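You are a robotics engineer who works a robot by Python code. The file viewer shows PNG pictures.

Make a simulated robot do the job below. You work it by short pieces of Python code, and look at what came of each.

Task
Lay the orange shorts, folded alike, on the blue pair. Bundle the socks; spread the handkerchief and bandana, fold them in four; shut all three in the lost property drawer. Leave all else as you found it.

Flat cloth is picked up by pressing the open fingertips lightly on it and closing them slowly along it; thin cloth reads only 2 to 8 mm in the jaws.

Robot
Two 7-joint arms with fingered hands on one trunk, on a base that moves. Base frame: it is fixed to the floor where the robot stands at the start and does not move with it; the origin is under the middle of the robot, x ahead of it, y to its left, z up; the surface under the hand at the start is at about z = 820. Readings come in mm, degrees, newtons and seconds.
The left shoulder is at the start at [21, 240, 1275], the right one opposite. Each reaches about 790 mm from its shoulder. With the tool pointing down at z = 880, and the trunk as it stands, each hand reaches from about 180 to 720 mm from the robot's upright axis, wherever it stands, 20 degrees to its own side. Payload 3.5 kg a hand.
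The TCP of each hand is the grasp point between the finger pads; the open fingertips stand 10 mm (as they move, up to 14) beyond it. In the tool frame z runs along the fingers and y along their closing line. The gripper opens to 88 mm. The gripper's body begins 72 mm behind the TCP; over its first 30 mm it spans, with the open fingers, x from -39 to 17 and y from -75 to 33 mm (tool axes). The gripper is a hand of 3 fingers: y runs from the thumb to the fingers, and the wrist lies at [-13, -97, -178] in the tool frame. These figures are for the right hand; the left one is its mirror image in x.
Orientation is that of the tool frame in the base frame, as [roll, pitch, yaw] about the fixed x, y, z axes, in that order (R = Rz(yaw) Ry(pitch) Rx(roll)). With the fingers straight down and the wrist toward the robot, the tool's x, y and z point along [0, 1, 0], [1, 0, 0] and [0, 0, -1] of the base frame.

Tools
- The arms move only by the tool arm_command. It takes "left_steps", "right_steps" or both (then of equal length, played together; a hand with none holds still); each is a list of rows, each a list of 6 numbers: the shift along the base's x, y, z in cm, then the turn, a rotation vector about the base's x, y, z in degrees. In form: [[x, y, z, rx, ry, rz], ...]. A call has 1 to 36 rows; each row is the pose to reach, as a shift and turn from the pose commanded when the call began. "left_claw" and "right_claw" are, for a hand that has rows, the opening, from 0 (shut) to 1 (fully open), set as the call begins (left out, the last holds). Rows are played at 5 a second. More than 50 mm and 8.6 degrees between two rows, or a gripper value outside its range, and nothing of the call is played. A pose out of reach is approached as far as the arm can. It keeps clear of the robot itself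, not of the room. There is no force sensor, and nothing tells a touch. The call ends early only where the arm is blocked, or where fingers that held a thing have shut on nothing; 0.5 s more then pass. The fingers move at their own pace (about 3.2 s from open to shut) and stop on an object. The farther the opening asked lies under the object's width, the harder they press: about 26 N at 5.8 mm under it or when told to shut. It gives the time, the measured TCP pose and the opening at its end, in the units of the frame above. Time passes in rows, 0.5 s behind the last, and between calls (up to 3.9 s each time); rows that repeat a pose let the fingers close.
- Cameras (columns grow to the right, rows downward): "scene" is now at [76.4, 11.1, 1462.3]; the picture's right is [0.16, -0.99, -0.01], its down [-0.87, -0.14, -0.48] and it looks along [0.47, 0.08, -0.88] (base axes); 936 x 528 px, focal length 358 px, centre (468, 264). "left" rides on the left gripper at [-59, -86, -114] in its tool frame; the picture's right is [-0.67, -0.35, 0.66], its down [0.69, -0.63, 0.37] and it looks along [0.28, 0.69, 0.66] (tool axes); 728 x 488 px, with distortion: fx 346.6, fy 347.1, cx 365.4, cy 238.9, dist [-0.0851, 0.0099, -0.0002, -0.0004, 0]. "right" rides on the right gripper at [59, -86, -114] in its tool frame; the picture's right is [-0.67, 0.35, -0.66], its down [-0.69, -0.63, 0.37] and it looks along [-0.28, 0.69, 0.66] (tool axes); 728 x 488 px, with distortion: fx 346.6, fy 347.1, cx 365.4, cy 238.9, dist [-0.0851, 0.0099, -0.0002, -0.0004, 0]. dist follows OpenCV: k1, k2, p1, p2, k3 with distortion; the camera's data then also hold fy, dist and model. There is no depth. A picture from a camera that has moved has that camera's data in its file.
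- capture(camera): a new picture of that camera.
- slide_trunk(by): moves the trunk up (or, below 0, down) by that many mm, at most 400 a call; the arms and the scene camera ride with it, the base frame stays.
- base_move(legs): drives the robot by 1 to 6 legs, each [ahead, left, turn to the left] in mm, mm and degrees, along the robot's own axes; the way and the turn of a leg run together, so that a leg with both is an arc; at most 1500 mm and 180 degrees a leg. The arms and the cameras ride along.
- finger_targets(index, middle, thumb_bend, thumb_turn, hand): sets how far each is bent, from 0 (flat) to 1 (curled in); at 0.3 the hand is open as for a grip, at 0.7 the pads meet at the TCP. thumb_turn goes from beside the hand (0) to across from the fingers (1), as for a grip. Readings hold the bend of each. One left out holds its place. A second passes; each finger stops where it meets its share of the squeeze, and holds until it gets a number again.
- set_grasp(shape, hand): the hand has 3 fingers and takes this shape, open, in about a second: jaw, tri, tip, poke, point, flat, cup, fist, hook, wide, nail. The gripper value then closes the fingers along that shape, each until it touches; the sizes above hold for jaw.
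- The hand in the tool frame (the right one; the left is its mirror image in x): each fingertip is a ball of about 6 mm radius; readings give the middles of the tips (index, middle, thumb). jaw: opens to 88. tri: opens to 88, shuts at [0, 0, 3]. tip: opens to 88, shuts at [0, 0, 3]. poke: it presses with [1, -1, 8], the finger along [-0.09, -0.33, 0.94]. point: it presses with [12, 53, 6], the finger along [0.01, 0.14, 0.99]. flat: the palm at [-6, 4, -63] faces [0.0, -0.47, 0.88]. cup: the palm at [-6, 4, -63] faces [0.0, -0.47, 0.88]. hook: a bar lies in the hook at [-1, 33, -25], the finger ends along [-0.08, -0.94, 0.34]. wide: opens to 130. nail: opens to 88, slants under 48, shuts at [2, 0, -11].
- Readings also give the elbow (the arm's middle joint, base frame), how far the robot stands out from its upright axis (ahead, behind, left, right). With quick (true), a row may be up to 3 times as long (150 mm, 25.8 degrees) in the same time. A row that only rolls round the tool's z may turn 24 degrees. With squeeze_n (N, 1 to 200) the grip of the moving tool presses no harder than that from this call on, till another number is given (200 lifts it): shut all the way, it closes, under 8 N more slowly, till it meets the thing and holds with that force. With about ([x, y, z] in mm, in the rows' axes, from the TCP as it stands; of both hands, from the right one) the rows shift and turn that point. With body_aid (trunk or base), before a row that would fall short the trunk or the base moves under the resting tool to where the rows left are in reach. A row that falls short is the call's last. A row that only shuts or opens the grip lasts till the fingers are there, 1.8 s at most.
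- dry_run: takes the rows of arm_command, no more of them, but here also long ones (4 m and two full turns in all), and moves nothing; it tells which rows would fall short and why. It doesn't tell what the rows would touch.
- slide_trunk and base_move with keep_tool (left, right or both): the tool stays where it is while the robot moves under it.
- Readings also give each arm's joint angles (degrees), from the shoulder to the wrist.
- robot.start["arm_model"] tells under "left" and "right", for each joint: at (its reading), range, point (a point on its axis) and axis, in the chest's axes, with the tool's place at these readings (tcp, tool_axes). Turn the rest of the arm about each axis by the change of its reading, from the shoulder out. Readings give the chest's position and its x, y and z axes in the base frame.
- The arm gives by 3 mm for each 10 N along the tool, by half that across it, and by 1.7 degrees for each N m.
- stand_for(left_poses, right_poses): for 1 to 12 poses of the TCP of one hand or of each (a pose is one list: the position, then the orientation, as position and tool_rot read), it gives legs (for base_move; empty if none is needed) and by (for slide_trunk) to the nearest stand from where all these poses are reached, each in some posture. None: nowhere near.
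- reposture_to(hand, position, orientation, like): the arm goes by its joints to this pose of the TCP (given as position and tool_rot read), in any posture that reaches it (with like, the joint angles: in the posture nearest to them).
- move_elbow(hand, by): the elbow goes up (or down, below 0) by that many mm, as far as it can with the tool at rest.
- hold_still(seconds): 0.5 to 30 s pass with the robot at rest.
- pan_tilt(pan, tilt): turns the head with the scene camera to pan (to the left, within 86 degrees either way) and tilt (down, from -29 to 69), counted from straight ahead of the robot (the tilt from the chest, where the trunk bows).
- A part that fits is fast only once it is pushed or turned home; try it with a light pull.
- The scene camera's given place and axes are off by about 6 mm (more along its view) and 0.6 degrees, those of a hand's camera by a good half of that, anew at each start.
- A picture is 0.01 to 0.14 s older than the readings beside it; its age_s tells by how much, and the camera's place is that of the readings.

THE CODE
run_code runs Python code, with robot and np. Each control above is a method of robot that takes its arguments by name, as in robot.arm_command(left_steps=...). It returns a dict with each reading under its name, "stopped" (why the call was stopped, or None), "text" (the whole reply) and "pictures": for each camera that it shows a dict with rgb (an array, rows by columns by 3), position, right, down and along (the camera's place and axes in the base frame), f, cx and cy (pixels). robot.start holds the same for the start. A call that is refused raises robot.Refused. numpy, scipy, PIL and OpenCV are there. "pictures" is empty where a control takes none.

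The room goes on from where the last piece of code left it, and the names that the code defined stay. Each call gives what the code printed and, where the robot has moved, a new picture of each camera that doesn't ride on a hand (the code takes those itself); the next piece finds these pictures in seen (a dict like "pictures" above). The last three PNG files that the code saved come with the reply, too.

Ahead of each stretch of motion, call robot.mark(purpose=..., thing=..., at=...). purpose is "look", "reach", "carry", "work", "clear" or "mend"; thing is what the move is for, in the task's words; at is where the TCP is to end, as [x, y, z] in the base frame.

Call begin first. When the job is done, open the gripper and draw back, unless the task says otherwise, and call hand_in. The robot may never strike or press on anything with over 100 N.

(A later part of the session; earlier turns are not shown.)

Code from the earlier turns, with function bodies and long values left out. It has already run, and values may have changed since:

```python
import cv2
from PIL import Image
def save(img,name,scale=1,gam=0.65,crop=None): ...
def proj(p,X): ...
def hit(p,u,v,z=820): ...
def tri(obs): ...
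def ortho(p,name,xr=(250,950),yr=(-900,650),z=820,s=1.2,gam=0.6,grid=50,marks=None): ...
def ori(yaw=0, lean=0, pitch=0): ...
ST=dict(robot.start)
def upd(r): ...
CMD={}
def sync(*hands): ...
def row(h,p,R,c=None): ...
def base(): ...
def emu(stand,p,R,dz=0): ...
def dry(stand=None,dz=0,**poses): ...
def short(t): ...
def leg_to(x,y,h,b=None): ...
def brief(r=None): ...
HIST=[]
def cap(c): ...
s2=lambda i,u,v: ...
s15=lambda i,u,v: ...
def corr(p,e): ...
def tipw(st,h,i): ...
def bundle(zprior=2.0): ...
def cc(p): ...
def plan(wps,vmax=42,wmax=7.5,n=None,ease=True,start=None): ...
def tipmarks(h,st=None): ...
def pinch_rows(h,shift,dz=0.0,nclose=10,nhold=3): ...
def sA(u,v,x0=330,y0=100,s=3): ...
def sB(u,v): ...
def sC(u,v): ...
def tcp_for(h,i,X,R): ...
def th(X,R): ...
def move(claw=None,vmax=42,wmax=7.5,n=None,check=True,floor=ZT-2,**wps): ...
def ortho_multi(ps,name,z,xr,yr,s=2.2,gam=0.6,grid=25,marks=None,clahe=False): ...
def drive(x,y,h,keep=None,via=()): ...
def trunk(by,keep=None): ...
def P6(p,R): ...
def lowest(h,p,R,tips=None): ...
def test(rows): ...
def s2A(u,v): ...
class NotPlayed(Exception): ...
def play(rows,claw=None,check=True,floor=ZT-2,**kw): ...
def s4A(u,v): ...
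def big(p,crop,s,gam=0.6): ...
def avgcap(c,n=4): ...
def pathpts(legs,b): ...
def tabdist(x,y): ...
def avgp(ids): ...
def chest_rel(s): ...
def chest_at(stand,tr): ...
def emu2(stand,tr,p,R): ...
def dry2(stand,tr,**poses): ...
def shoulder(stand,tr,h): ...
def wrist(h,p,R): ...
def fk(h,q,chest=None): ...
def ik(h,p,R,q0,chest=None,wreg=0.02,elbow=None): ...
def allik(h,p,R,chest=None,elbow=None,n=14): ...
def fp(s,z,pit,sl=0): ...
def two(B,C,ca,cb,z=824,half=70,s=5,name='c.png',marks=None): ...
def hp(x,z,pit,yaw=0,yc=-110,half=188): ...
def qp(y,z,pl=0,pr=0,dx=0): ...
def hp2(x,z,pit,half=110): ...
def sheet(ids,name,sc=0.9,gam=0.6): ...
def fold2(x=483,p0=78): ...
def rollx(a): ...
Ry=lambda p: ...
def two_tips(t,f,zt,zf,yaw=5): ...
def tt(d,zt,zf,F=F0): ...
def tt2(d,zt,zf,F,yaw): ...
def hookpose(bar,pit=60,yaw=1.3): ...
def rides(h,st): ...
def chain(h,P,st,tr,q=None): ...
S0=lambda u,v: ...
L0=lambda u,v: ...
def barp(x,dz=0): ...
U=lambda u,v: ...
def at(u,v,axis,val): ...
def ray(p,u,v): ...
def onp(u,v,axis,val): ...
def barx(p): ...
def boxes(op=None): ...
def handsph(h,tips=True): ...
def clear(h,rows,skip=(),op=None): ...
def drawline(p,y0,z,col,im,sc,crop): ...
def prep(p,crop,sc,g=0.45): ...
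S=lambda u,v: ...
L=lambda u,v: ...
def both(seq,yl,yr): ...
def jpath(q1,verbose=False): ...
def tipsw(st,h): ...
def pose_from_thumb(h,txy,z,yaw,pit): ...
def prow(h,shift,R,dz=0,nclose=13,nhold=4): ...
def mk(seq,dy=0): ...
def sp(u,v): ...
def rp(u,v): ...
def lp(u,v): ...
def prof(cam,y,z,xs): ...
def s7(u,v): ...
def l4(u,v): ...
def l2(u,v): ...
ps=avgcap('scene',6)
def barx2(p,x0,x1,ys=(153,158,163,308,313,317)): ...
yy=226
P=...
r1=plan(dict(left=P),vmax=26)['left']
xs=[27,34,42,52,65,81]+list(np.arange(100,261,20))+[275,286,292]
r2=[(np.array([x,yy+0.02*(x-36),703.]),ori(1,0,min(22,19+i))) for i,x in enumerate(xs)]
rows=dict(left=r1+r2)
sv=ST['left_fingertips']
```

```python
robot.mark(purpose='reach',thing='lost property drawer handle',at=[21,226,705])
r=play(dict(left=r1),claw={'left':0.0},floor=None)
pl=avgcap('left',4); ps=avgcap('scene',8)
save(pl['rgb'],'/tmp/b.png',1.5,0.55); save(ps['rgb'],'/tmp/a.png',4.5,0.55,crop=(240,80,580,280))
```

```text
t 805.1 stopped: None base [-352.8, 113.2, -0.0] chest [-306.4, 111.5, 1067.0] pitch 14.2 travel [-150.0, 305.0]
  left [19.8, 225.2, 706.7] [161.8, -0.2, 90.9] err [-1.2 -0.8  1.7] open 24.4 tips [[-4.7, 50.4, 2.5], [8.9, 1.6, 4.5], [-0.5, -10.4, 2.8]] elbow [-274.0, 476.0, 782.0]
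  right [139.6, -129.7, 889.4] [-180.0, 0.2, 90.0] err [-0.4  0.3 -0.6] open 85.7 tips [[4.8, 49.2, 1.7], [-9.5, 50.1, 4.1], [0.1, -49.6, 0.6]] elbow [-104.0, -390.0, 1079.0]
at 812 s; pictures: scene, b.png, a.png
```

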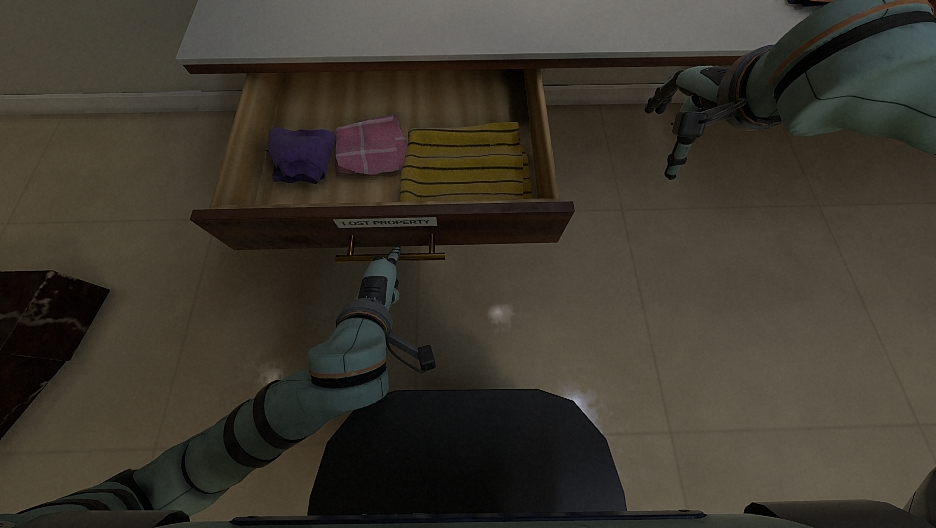

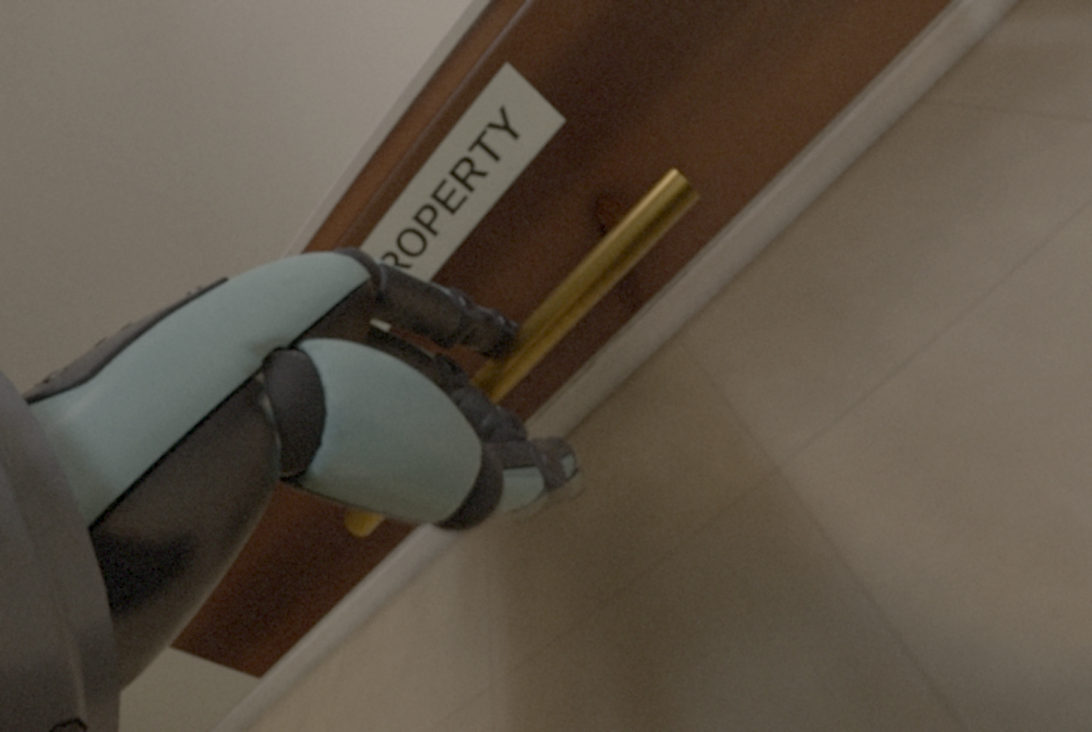

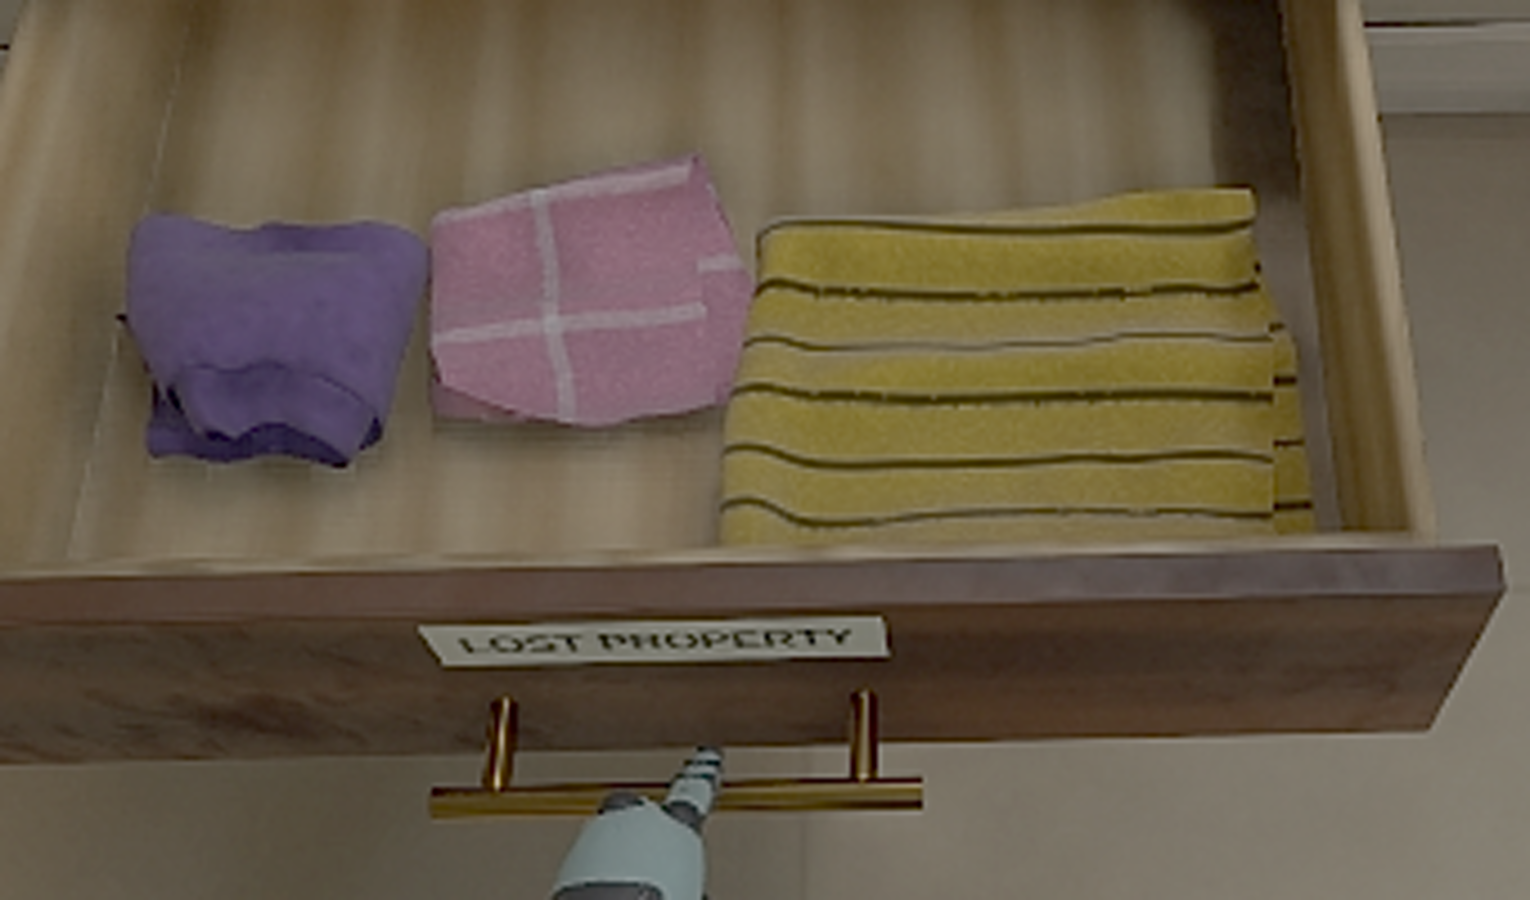

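```python
print(ST['left_bend'])
p,R=CMD['left']
rows=dict(left=[(p+[0,0,8],R),(p+[-1,0,18],R),(p+[-3,0,26],R)]+[(p+[-4,0,28],R)]*5)
print(dry(**rows))
robot.mark(purpose='mend',thing='lost property drawer handle: free the index finger',at=[float(v) for v in rows['left'][-1][0]])
r=play(rows,claw={'left':0.0},floor=None); print(ST['left_bend'])
pl=cap('left'); save(pl['rgb'],'/tmp/b.png',1.5,0.55)
```

```text
[0.28, 0.71, 0.67, 1.0]
every row is in reach
t 817.6 stopped: None base [-352.8, 113.2, -0.0] chest [-306.4, 111.4, 1067.0] pitch 14.2 travel [-150.0, 305.0]
  left [16.4, 226.0, 733.4] [162.1, -0.2, 90.9] err [-0.6  0.   0.4] open 0.4 tips [[-4.4, 19.3, 2.8], [9.6, 1.9, 2.8], [-1.2, -1.5, 2.3]] elbow [-277.0, 465.0, 777.0]
  right [139.6, -129.9, 889.7] [179.9, 0.2, 90.0] err [-0.4  0.1 -0.3] open 85.7 tips [[4.8, 49.2, 1.7], [-9.5, 50.1, 4.1], [0.1, -49.6, 0.6]] elbow [-104.0, -390.0, 1079.0]
[0.58, 0.71, 0.7, 1.0]
at 818 s; pictures: scene, b.png
```

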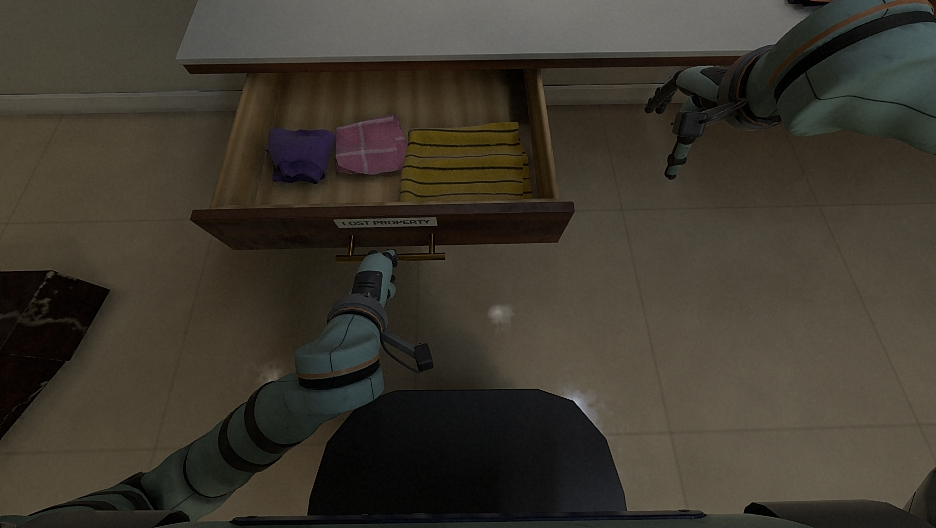

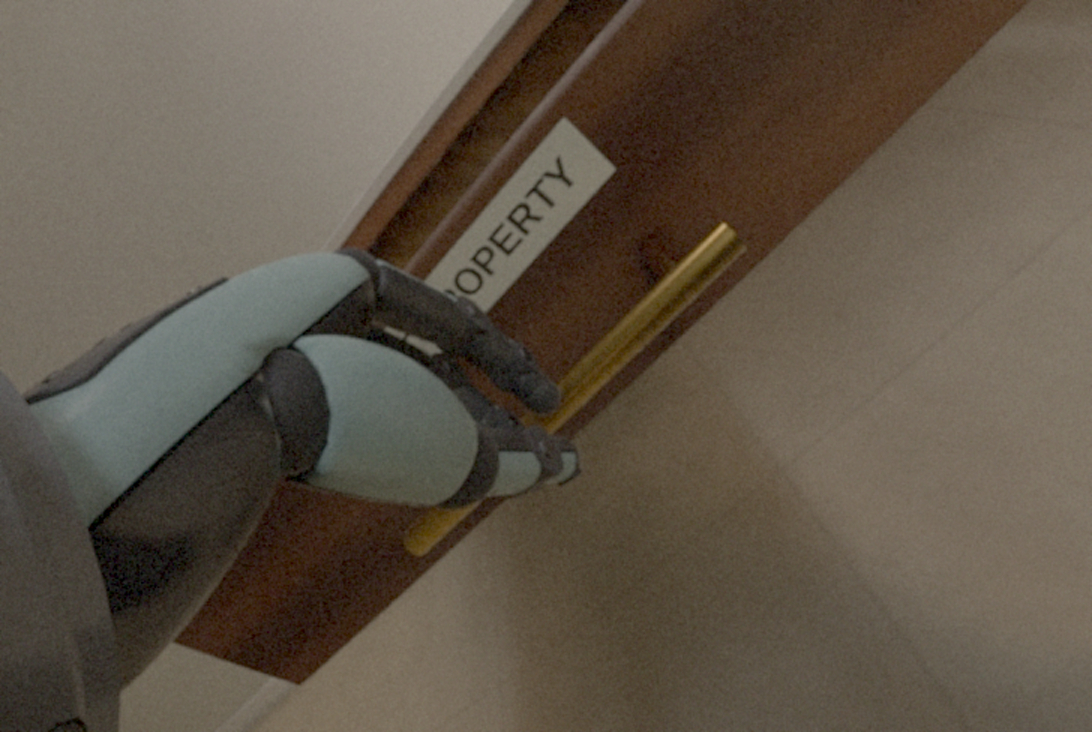

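```python
print(ST['left_fingertips'])
r0=[(np.array([16,226,727.]),ori(1,0,18)),(np.array([17,226,716.]),ori(1,0,18)),(np.array([19,226,707.]),ori(1,0,18)),(np.array([22,226,703.5]),ori(1,0,18))]
rows=dict(left=r0+r2); print(dry(**rows))
robot.mark(purpose='work',thing='lost property drawer: push shut',at=[322,232,703])
r=play(rows,floor=None)
pl=avgcap('left',4); ps=avgcap('scene',6)
save(pl['rgb'],'/tmp/b.png',1.5,0.55); print(barx2(ps,260,360,ys=(153,158,163)))
ortho_multi([ps,pl],'/tmp/a.png',720.5,(260,400),(120,340),s=3.6,gam=0.5)
```

```text
[[-4.4, 19.3, 2.8], [9.6, 1.9, 2.8], [-1.2, -1.5, 2.3]]
every row is in reach
t 822.4 stopped: None base [-352.8, 113.2, -0.0] chest [-305.5, 111.2, 1066.5] pitch 14.2 travel [-150.0, 305.0]
  left [291.1, 231.4, 703.0] [157.8, 0.1, 91.1] err [-0.9  0.3  0. ] open 0.0 tips [[-4.1, 2.6, 4.5], [8.9, -0.8, 3.6], [-0.3, -5.2, 2.6]] elbow [-78.0, 439.0, 832.0]
  right [139.5, -130.0, 889.7] [179.9, 0.2, 90.0] err [-0.5  0.  -0.3] open 85.7 tips [[4.8, 49.2, 1.7], [-9.5, 50.1, 4.1], [0.1, -49.6, 0.6]] elbow [-105.0, -390.0, 1080.0]
(np.float64(316.5), np.float64(44.3))
at 829 s; pictures: scene, b.png, a.png
```

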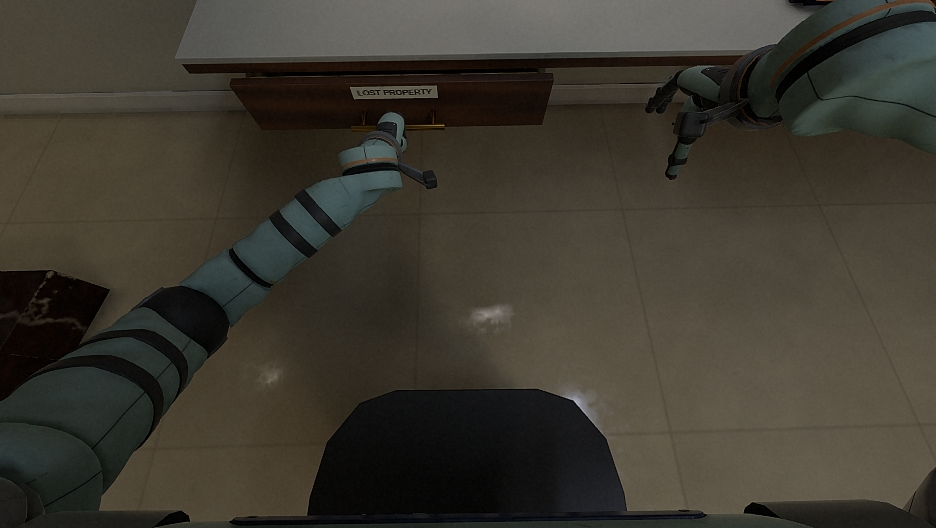

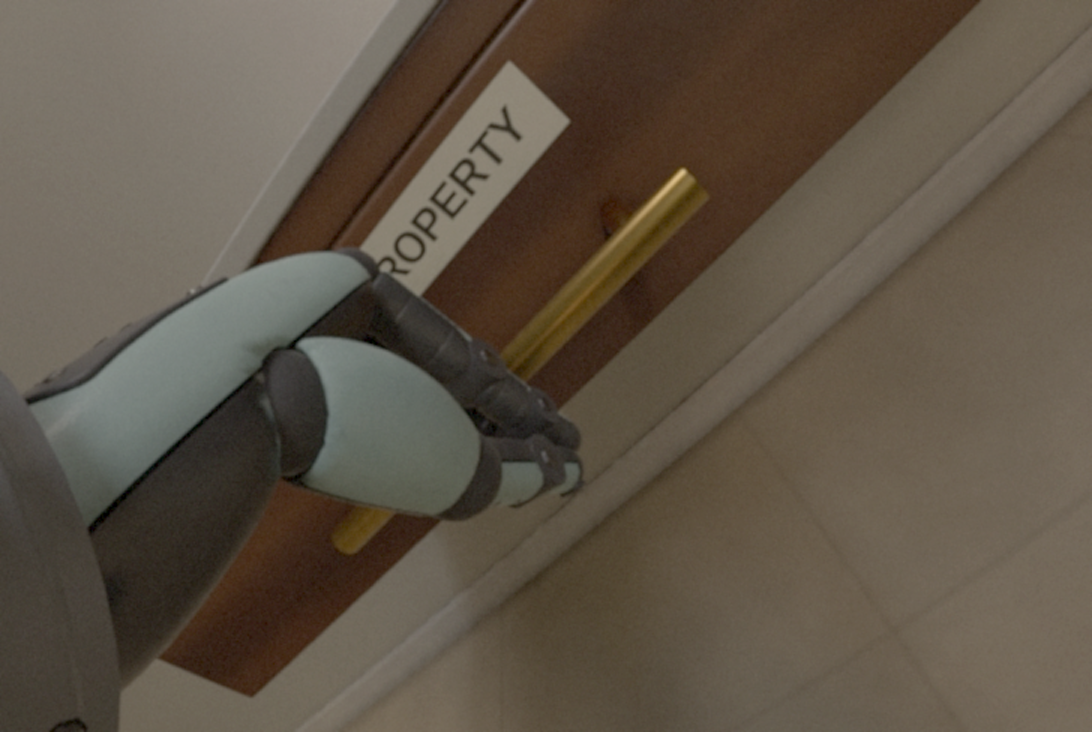

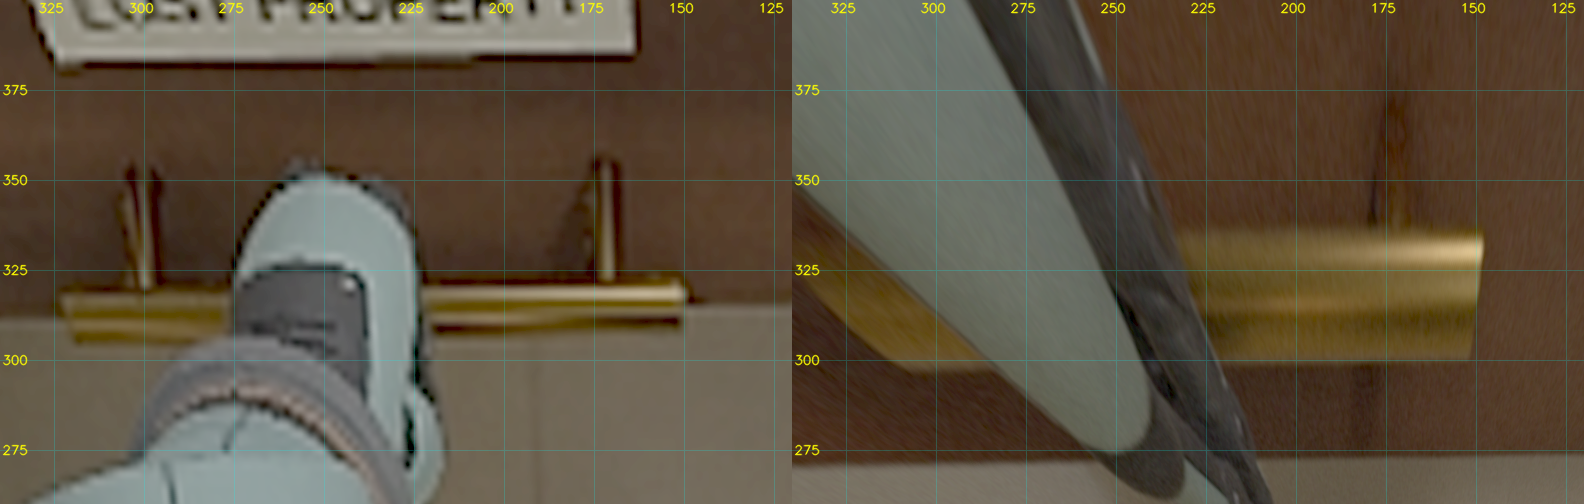

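```python
rows=dict(left=[(np.array([x,yy+0.02*(x-36),703.]),ori(1,0,22)) for x in (297,303,308,312,315,317,318.5)])
print(clear('left',rows['left'],op=0))
r=play(rows,floor=None)
pl=avgcap('left',4); ps=avgcap('scene',6)
save(pl['rgb'],'/tmp/b.png',1.5,0.55); print(barx2(ps,300,360,ys=(153,158,163)),barx2(ps,300,360,ys=(308,313,317)))
ortho_multi([ps,pl],'/tmp/a.png',720.5,(280,420),(120,340),s=3.6,gam=0.5)
```

```text
{'panel': (23, 7, 8), 'bar': (12, 7, 10), 'top': (23, 7, 8)}
t 832.8 stopped: None base [-352.8, 113.2, -0.0] chest [-305.5, 111.5, 1066.5] pitch 14.2 travel [-150.0, 305.0]
  left [317.3, 231.7, 703.2] [157.8, 0.1, 91.1] err [-1.2  0.   0.2] open 0.0 tips [[-4.1, 2.6, 4.5], [8.9, -0.8, 3.6], [-0.3, -5.2, 2.6]] elbow [-61.0, 429.0, 842.0]
  right [139.4, -129.8, 889.8] [179.9, 0.2, 90.0] err [-0.6  0.2 -0.2] open 85.7 tips [[4.8, 49.2, 1.7], [-9.5, 50.1, 4.1], [0.1, -49.6, 0.6]] elbow [-105.0, -390.0, 1080.0]
(np.float64(342.0), np.float64(43.7)) (np.float64(338.0), np.float64(33.6))
at 839 s; pictures: scene, b.png, a.png
```

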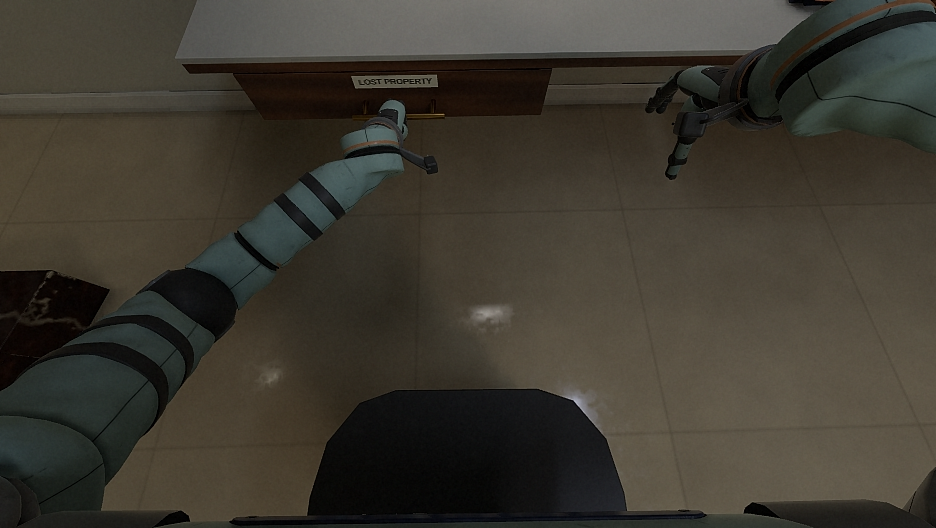

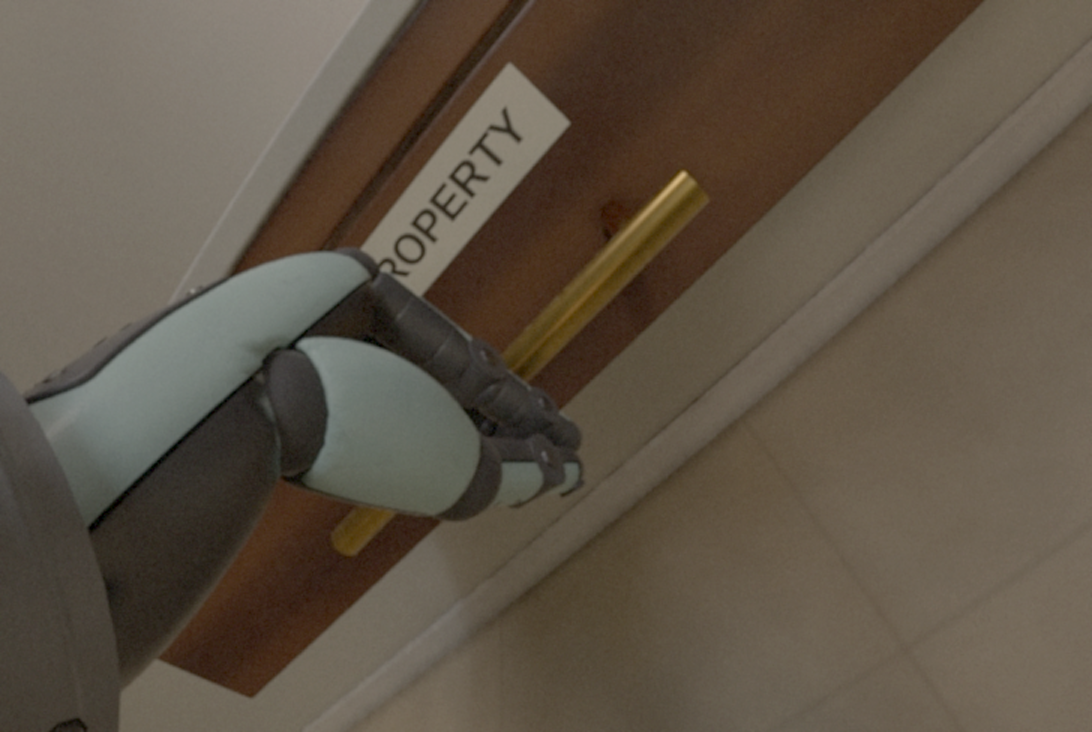

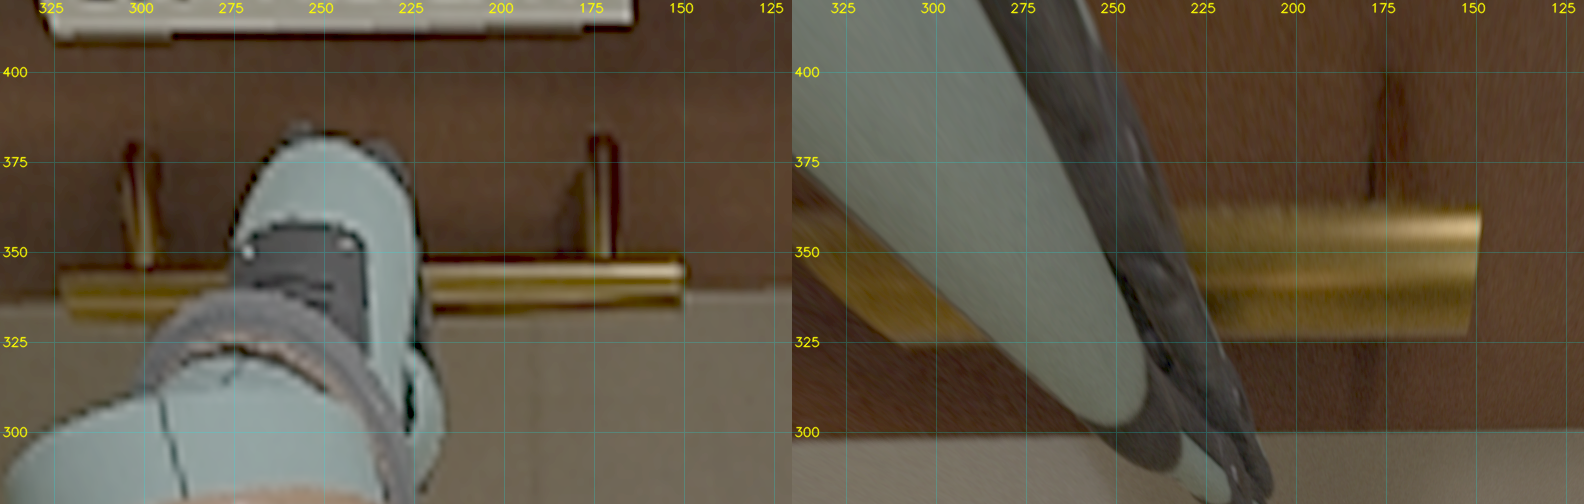

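```python
rows=dict(left=[(np.array([x,yy+0.02*(x-36),703.]),ori(1,0,22)) for x in (320,321)])
r=play(rows,floor=None)
ps=avgcap('scene',6); print(barx2(ps,300,360,ys=(153,158,163)),barx2(ps,300,360,ys=(308,313,317)))
```

```text
t 841.9 stopped: None base [-352.8, 113.2, -0.0] chest [-306.2, 111.4, 1066.6] pitch 14.2 travel [-150.0, 305.0]
  left [318.7, 231.8, 703.6] [157.7, 0.1, 91.1] err [-2.3  0.1  0.6] open 0.0 tips [[-4.1, 2.6, 4.5], [9.3, -1.3, 1.5], [-0.3, -5.2, 2.6]] elbow [-60.0, 428.0, 843.0]
  right [139.2, -129.9, 889.8] [179.9, 0.2, 90.0] err [-0.8  0.1 -0.2] open 85.7 tips [[4.8, 49.2, 1.7], [-9.5, 50.1, 4.1], [0.1, -49.6, 0.6]] elbow [-105.0, -390.0, 1080.0]
(np.float64(342.0), np.float64(43.2)) (np.float64(337.5), np.float64(34.0))
at 842 s; pictures: scene
```

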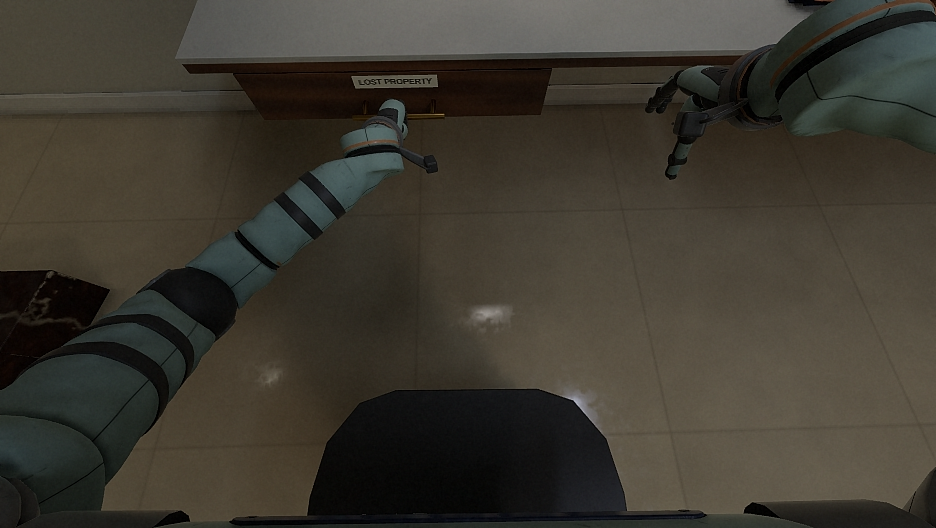

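```python
W=dict(left=[(np.array([270,235,705.]),ori(1,0,22)),(np.array([130,290,750.]),ori(0,0,15))],right=[(np.array([135,-132,855.]),ori(0,0,3)),(np.array([120,-130,755.]),ori(0,0,15))])
rows=plan(W,vmax=22); print(len(rows['left']),dry(**rows))
robot.mark(purpose='clear',thing='lost property drawer',at=[130,290,750])
r=play(rows,claw={'left':1.0},floor=None)
ps=avgcap('scene',6); print(barx2(ps,300,360)); save(ps['rgb'],'/tmp/a.png',3,0.55,crop=(170,20,620,170))
robot.mark(purpose='look',thing='orange shorts on the blue pair',at=[130,290,750])
r=robot.pan_tilt(pan=-25,tilt=25); upd(r)
ps2=avgcap('scene',8); save(ps2['rgb'],'/tmp/b.png',1.7,0.6)
ortho_multi([ps2],'/tmp/c.png',845,(360,760),(-860,-400),s=2.2,gam=0.55); brief()
```

```text
11 every row is in reach
t 845.1 stopped: None base [-352.8, 113.2, -0.0] chest [-305.7, 111.7, 1066.3] pitch 14.2 travel [-150.0, 305.0]
  left [129.6, 290.9, 749.8] [165.0, -0.1, 89.8] err [-0.4  0.9 -0.2] open 81.2 tips [[-4.6, 50.2, 2.3], [8.8, 50.2, 2.6], [0.0, -50.0, 1.6]] elbow [-185.0, 519.0, 817.0]
  right [119.3, -129.8, 754.7] [164.9, 0.1, 90.1] err [-0.7  0.2 -0.3] open 85.7 tips [[4.8, 49.2, 1.7], [-9.5, 50.1, 4.1], [0.1, -49.6, 0.6]] elbow [-136.0, -394.0, 983.0]
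(np.float64(341.0), np.float64(37.2))
t 850.1 stopped: None base [-352.8, 113.2, -0.0] chest [-305.8, 111.7, 1066.3] pitch 14.2 travel [-150.0, 305.0]
  left [129.2, 290.4, 750.2] [165.0, -0.1, 89.8] err [-0.8  0.4  0.2] open 81.2 tips [[-4.6, 50.2, 2.3], [8.8, 50.2, 2.6], [0.0, -50.0, 1.6]] elbow [-185.0, 519.0, 817.0]
  right [119.4, -129.8, 755.0] [164.9, 0.1, 90.1] err [-0.6  0.2  0. ] open 85.7 tips [[4.8, 49.2, 1.7], [-9.5, 50.1, 4.1], [0.1, -49.6, 0.6]] elbow [-136.0, -394.0, 983.0]
at 855 s; pictures: scene, a.png, b.png, c.png
```

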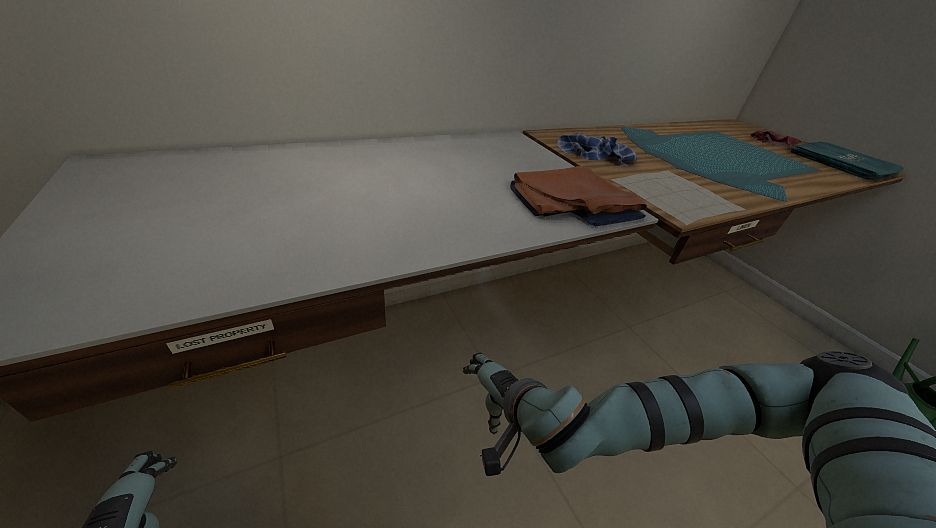

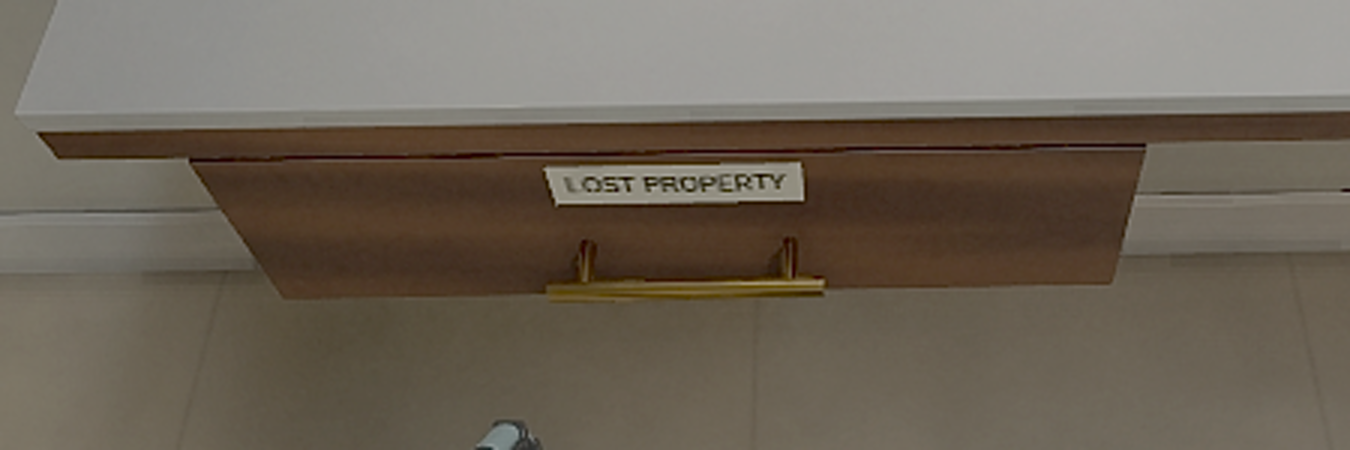

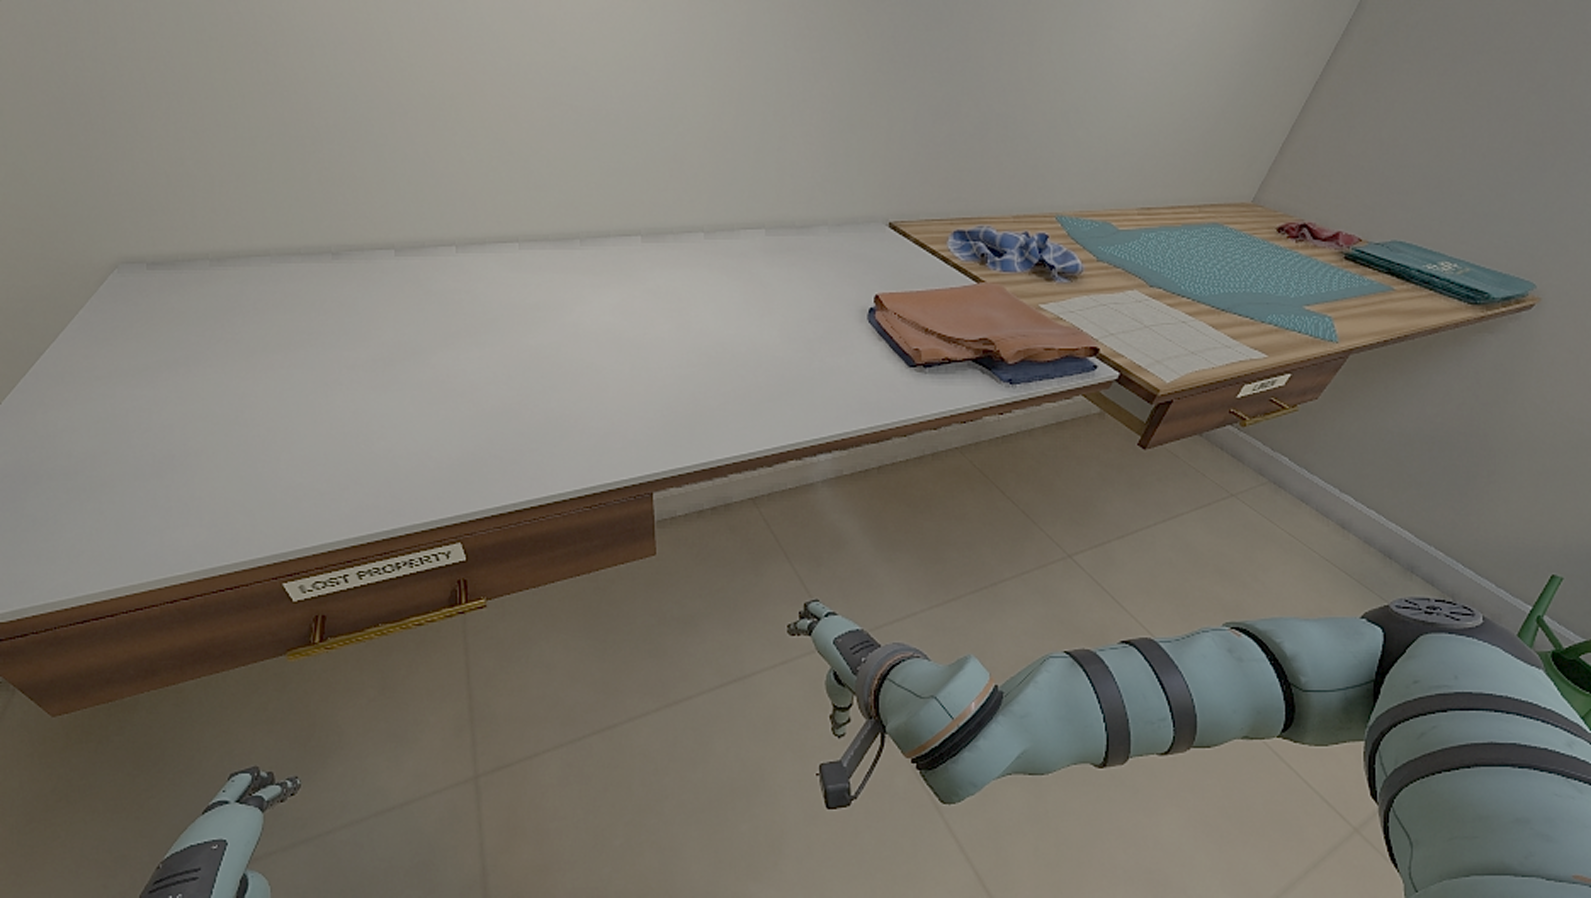

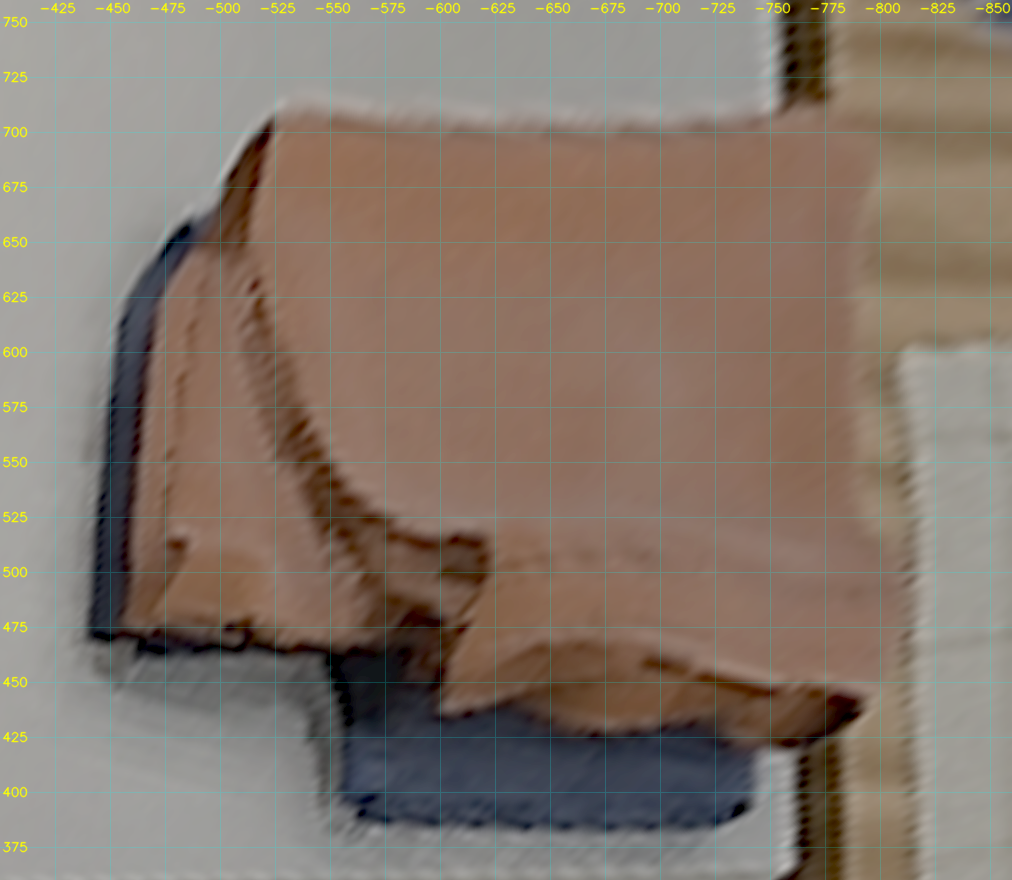

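```python
d={}
for p in HIST[:110]:
    if p['cam']=='scene': d[p['st']['time_s']]=p['id']
print(d)
ids=list(d.values())[:6]
ims=[]
for i in ids:
    a=(255*(HIST[i]['rgb']/255.)**0.6).astype(np.uint8).copy(); cv2.putText(a,str(i),(10,25),0,0.8,(255,255,255),2); ims.append(a)
Image.fromarray(np.vstack([np.hstack(ims[k:k+2]) for k in range(0,6,2)])).save('/tmp/a.png')
```

```text
{0.0: 3, 11.4: 4, 14.5: 7, 18.9: 14, 22.2: 15, 24.4: 18, 37.3: 24, 39.8: 27, 42.2: 30, 45.7: 33, 49.2: 36, 53.3: 39, 60.3: 45, 62.1: 50, 65.1: 53, 71.1: 56, 73.7: 58, 81.8: 62, 85.7: 65, 90.5: 68, 98.6: 71, 101.7: 72, 109.8: 81, 112.6: 84, 116.0: 87, 120.8: 93, 125.5: 96, 137.2: 101, 144.6: 104, 150.3: 107}
at 855 s; pictures: a.png
```

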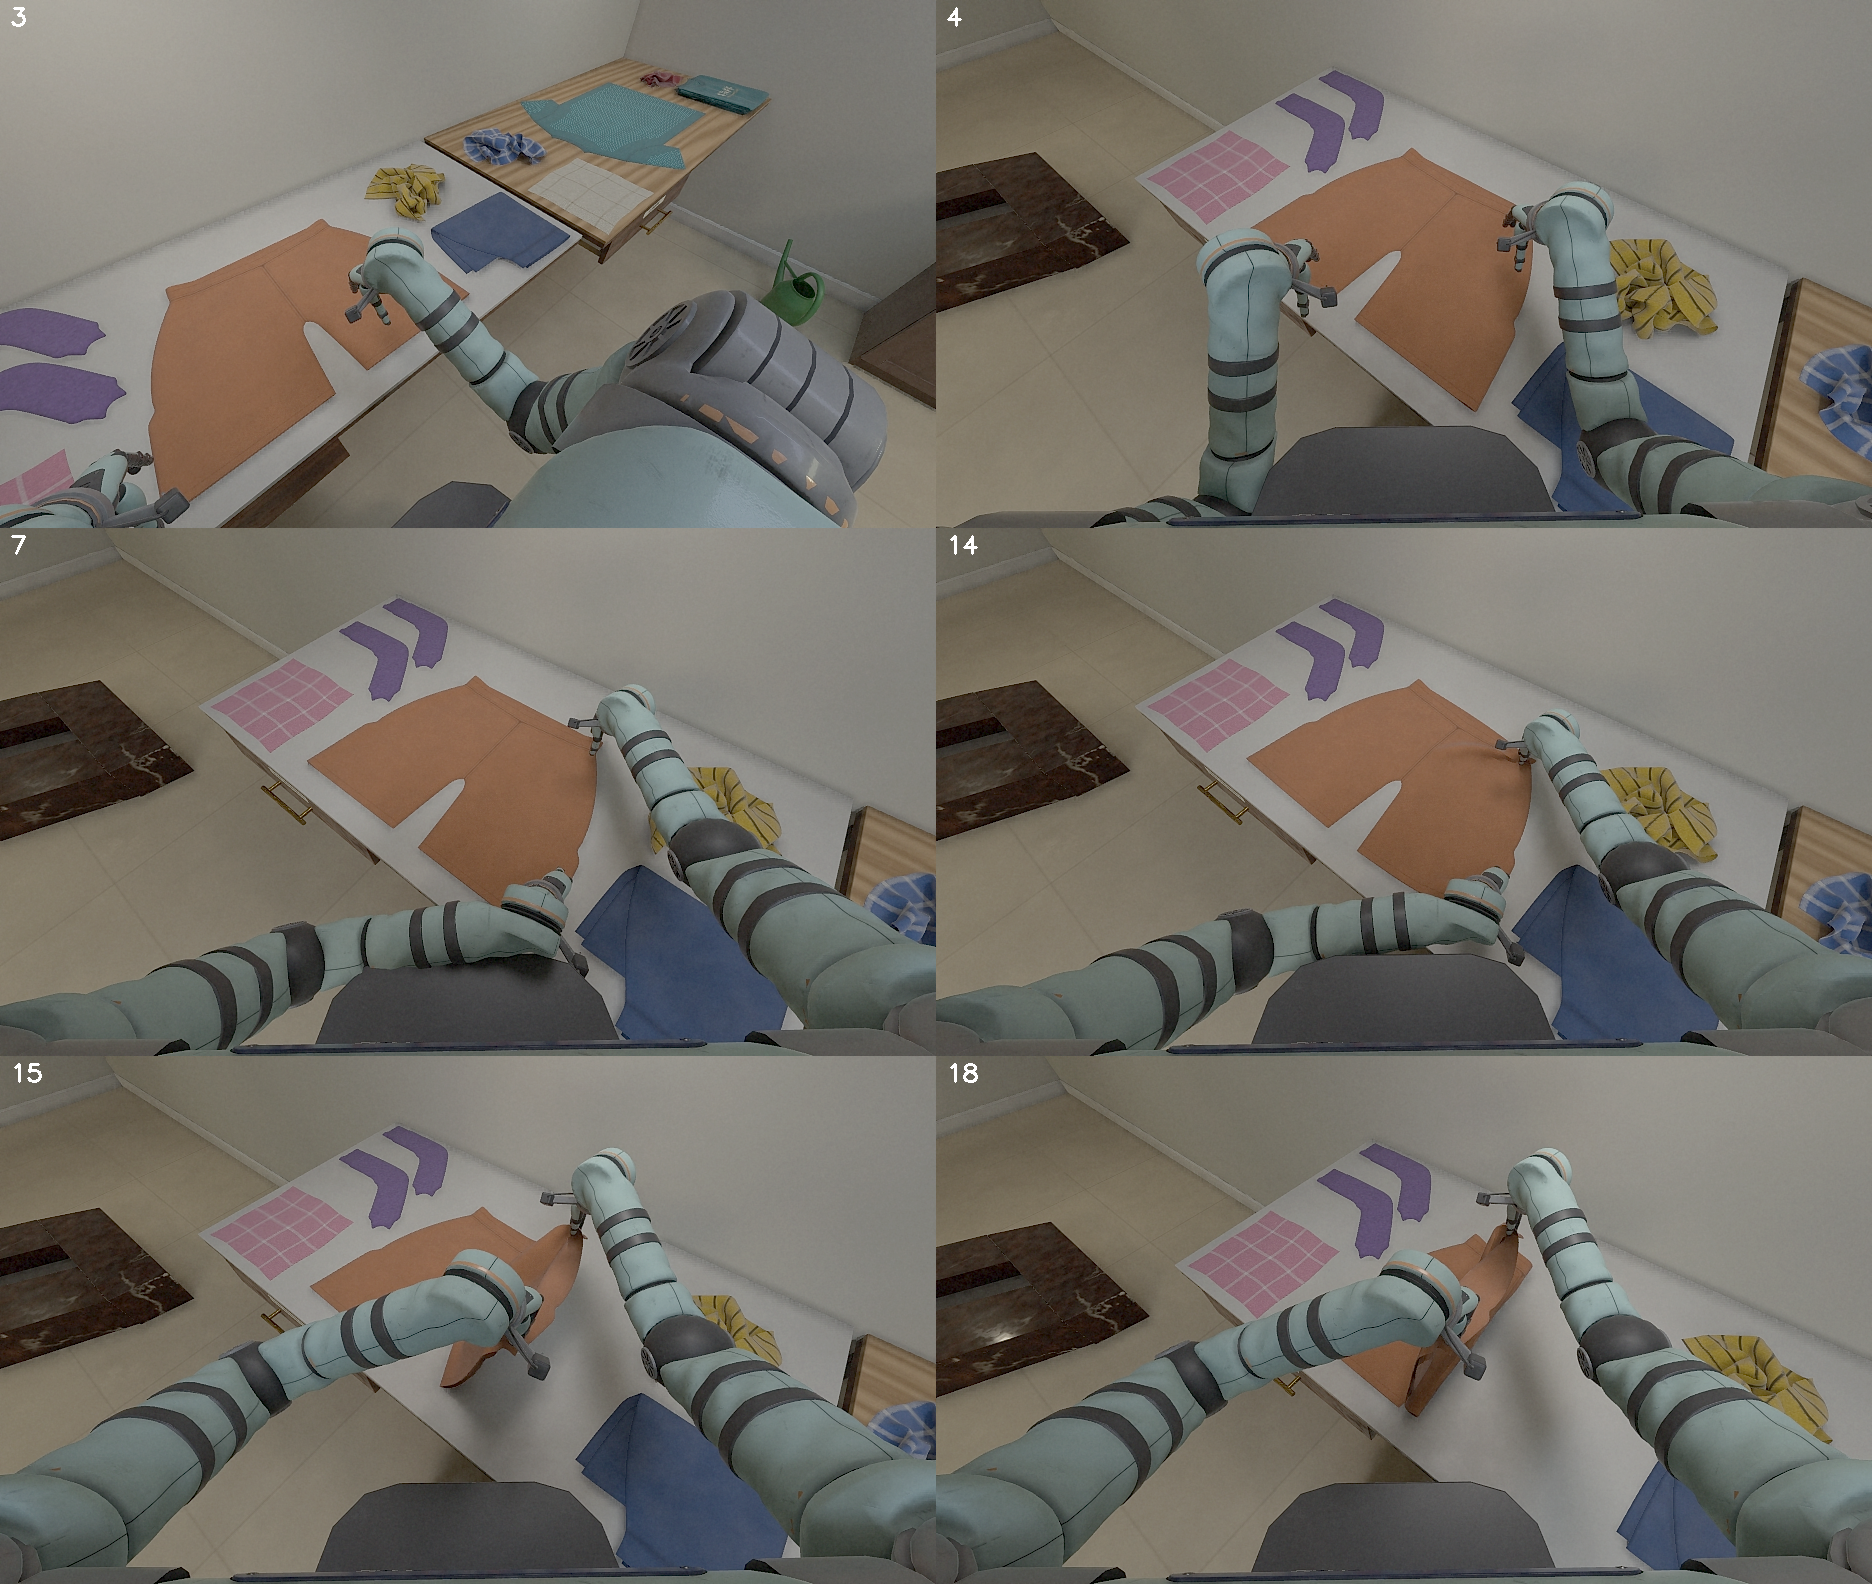

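Request:
hand_in()

```text
Handed in.
```

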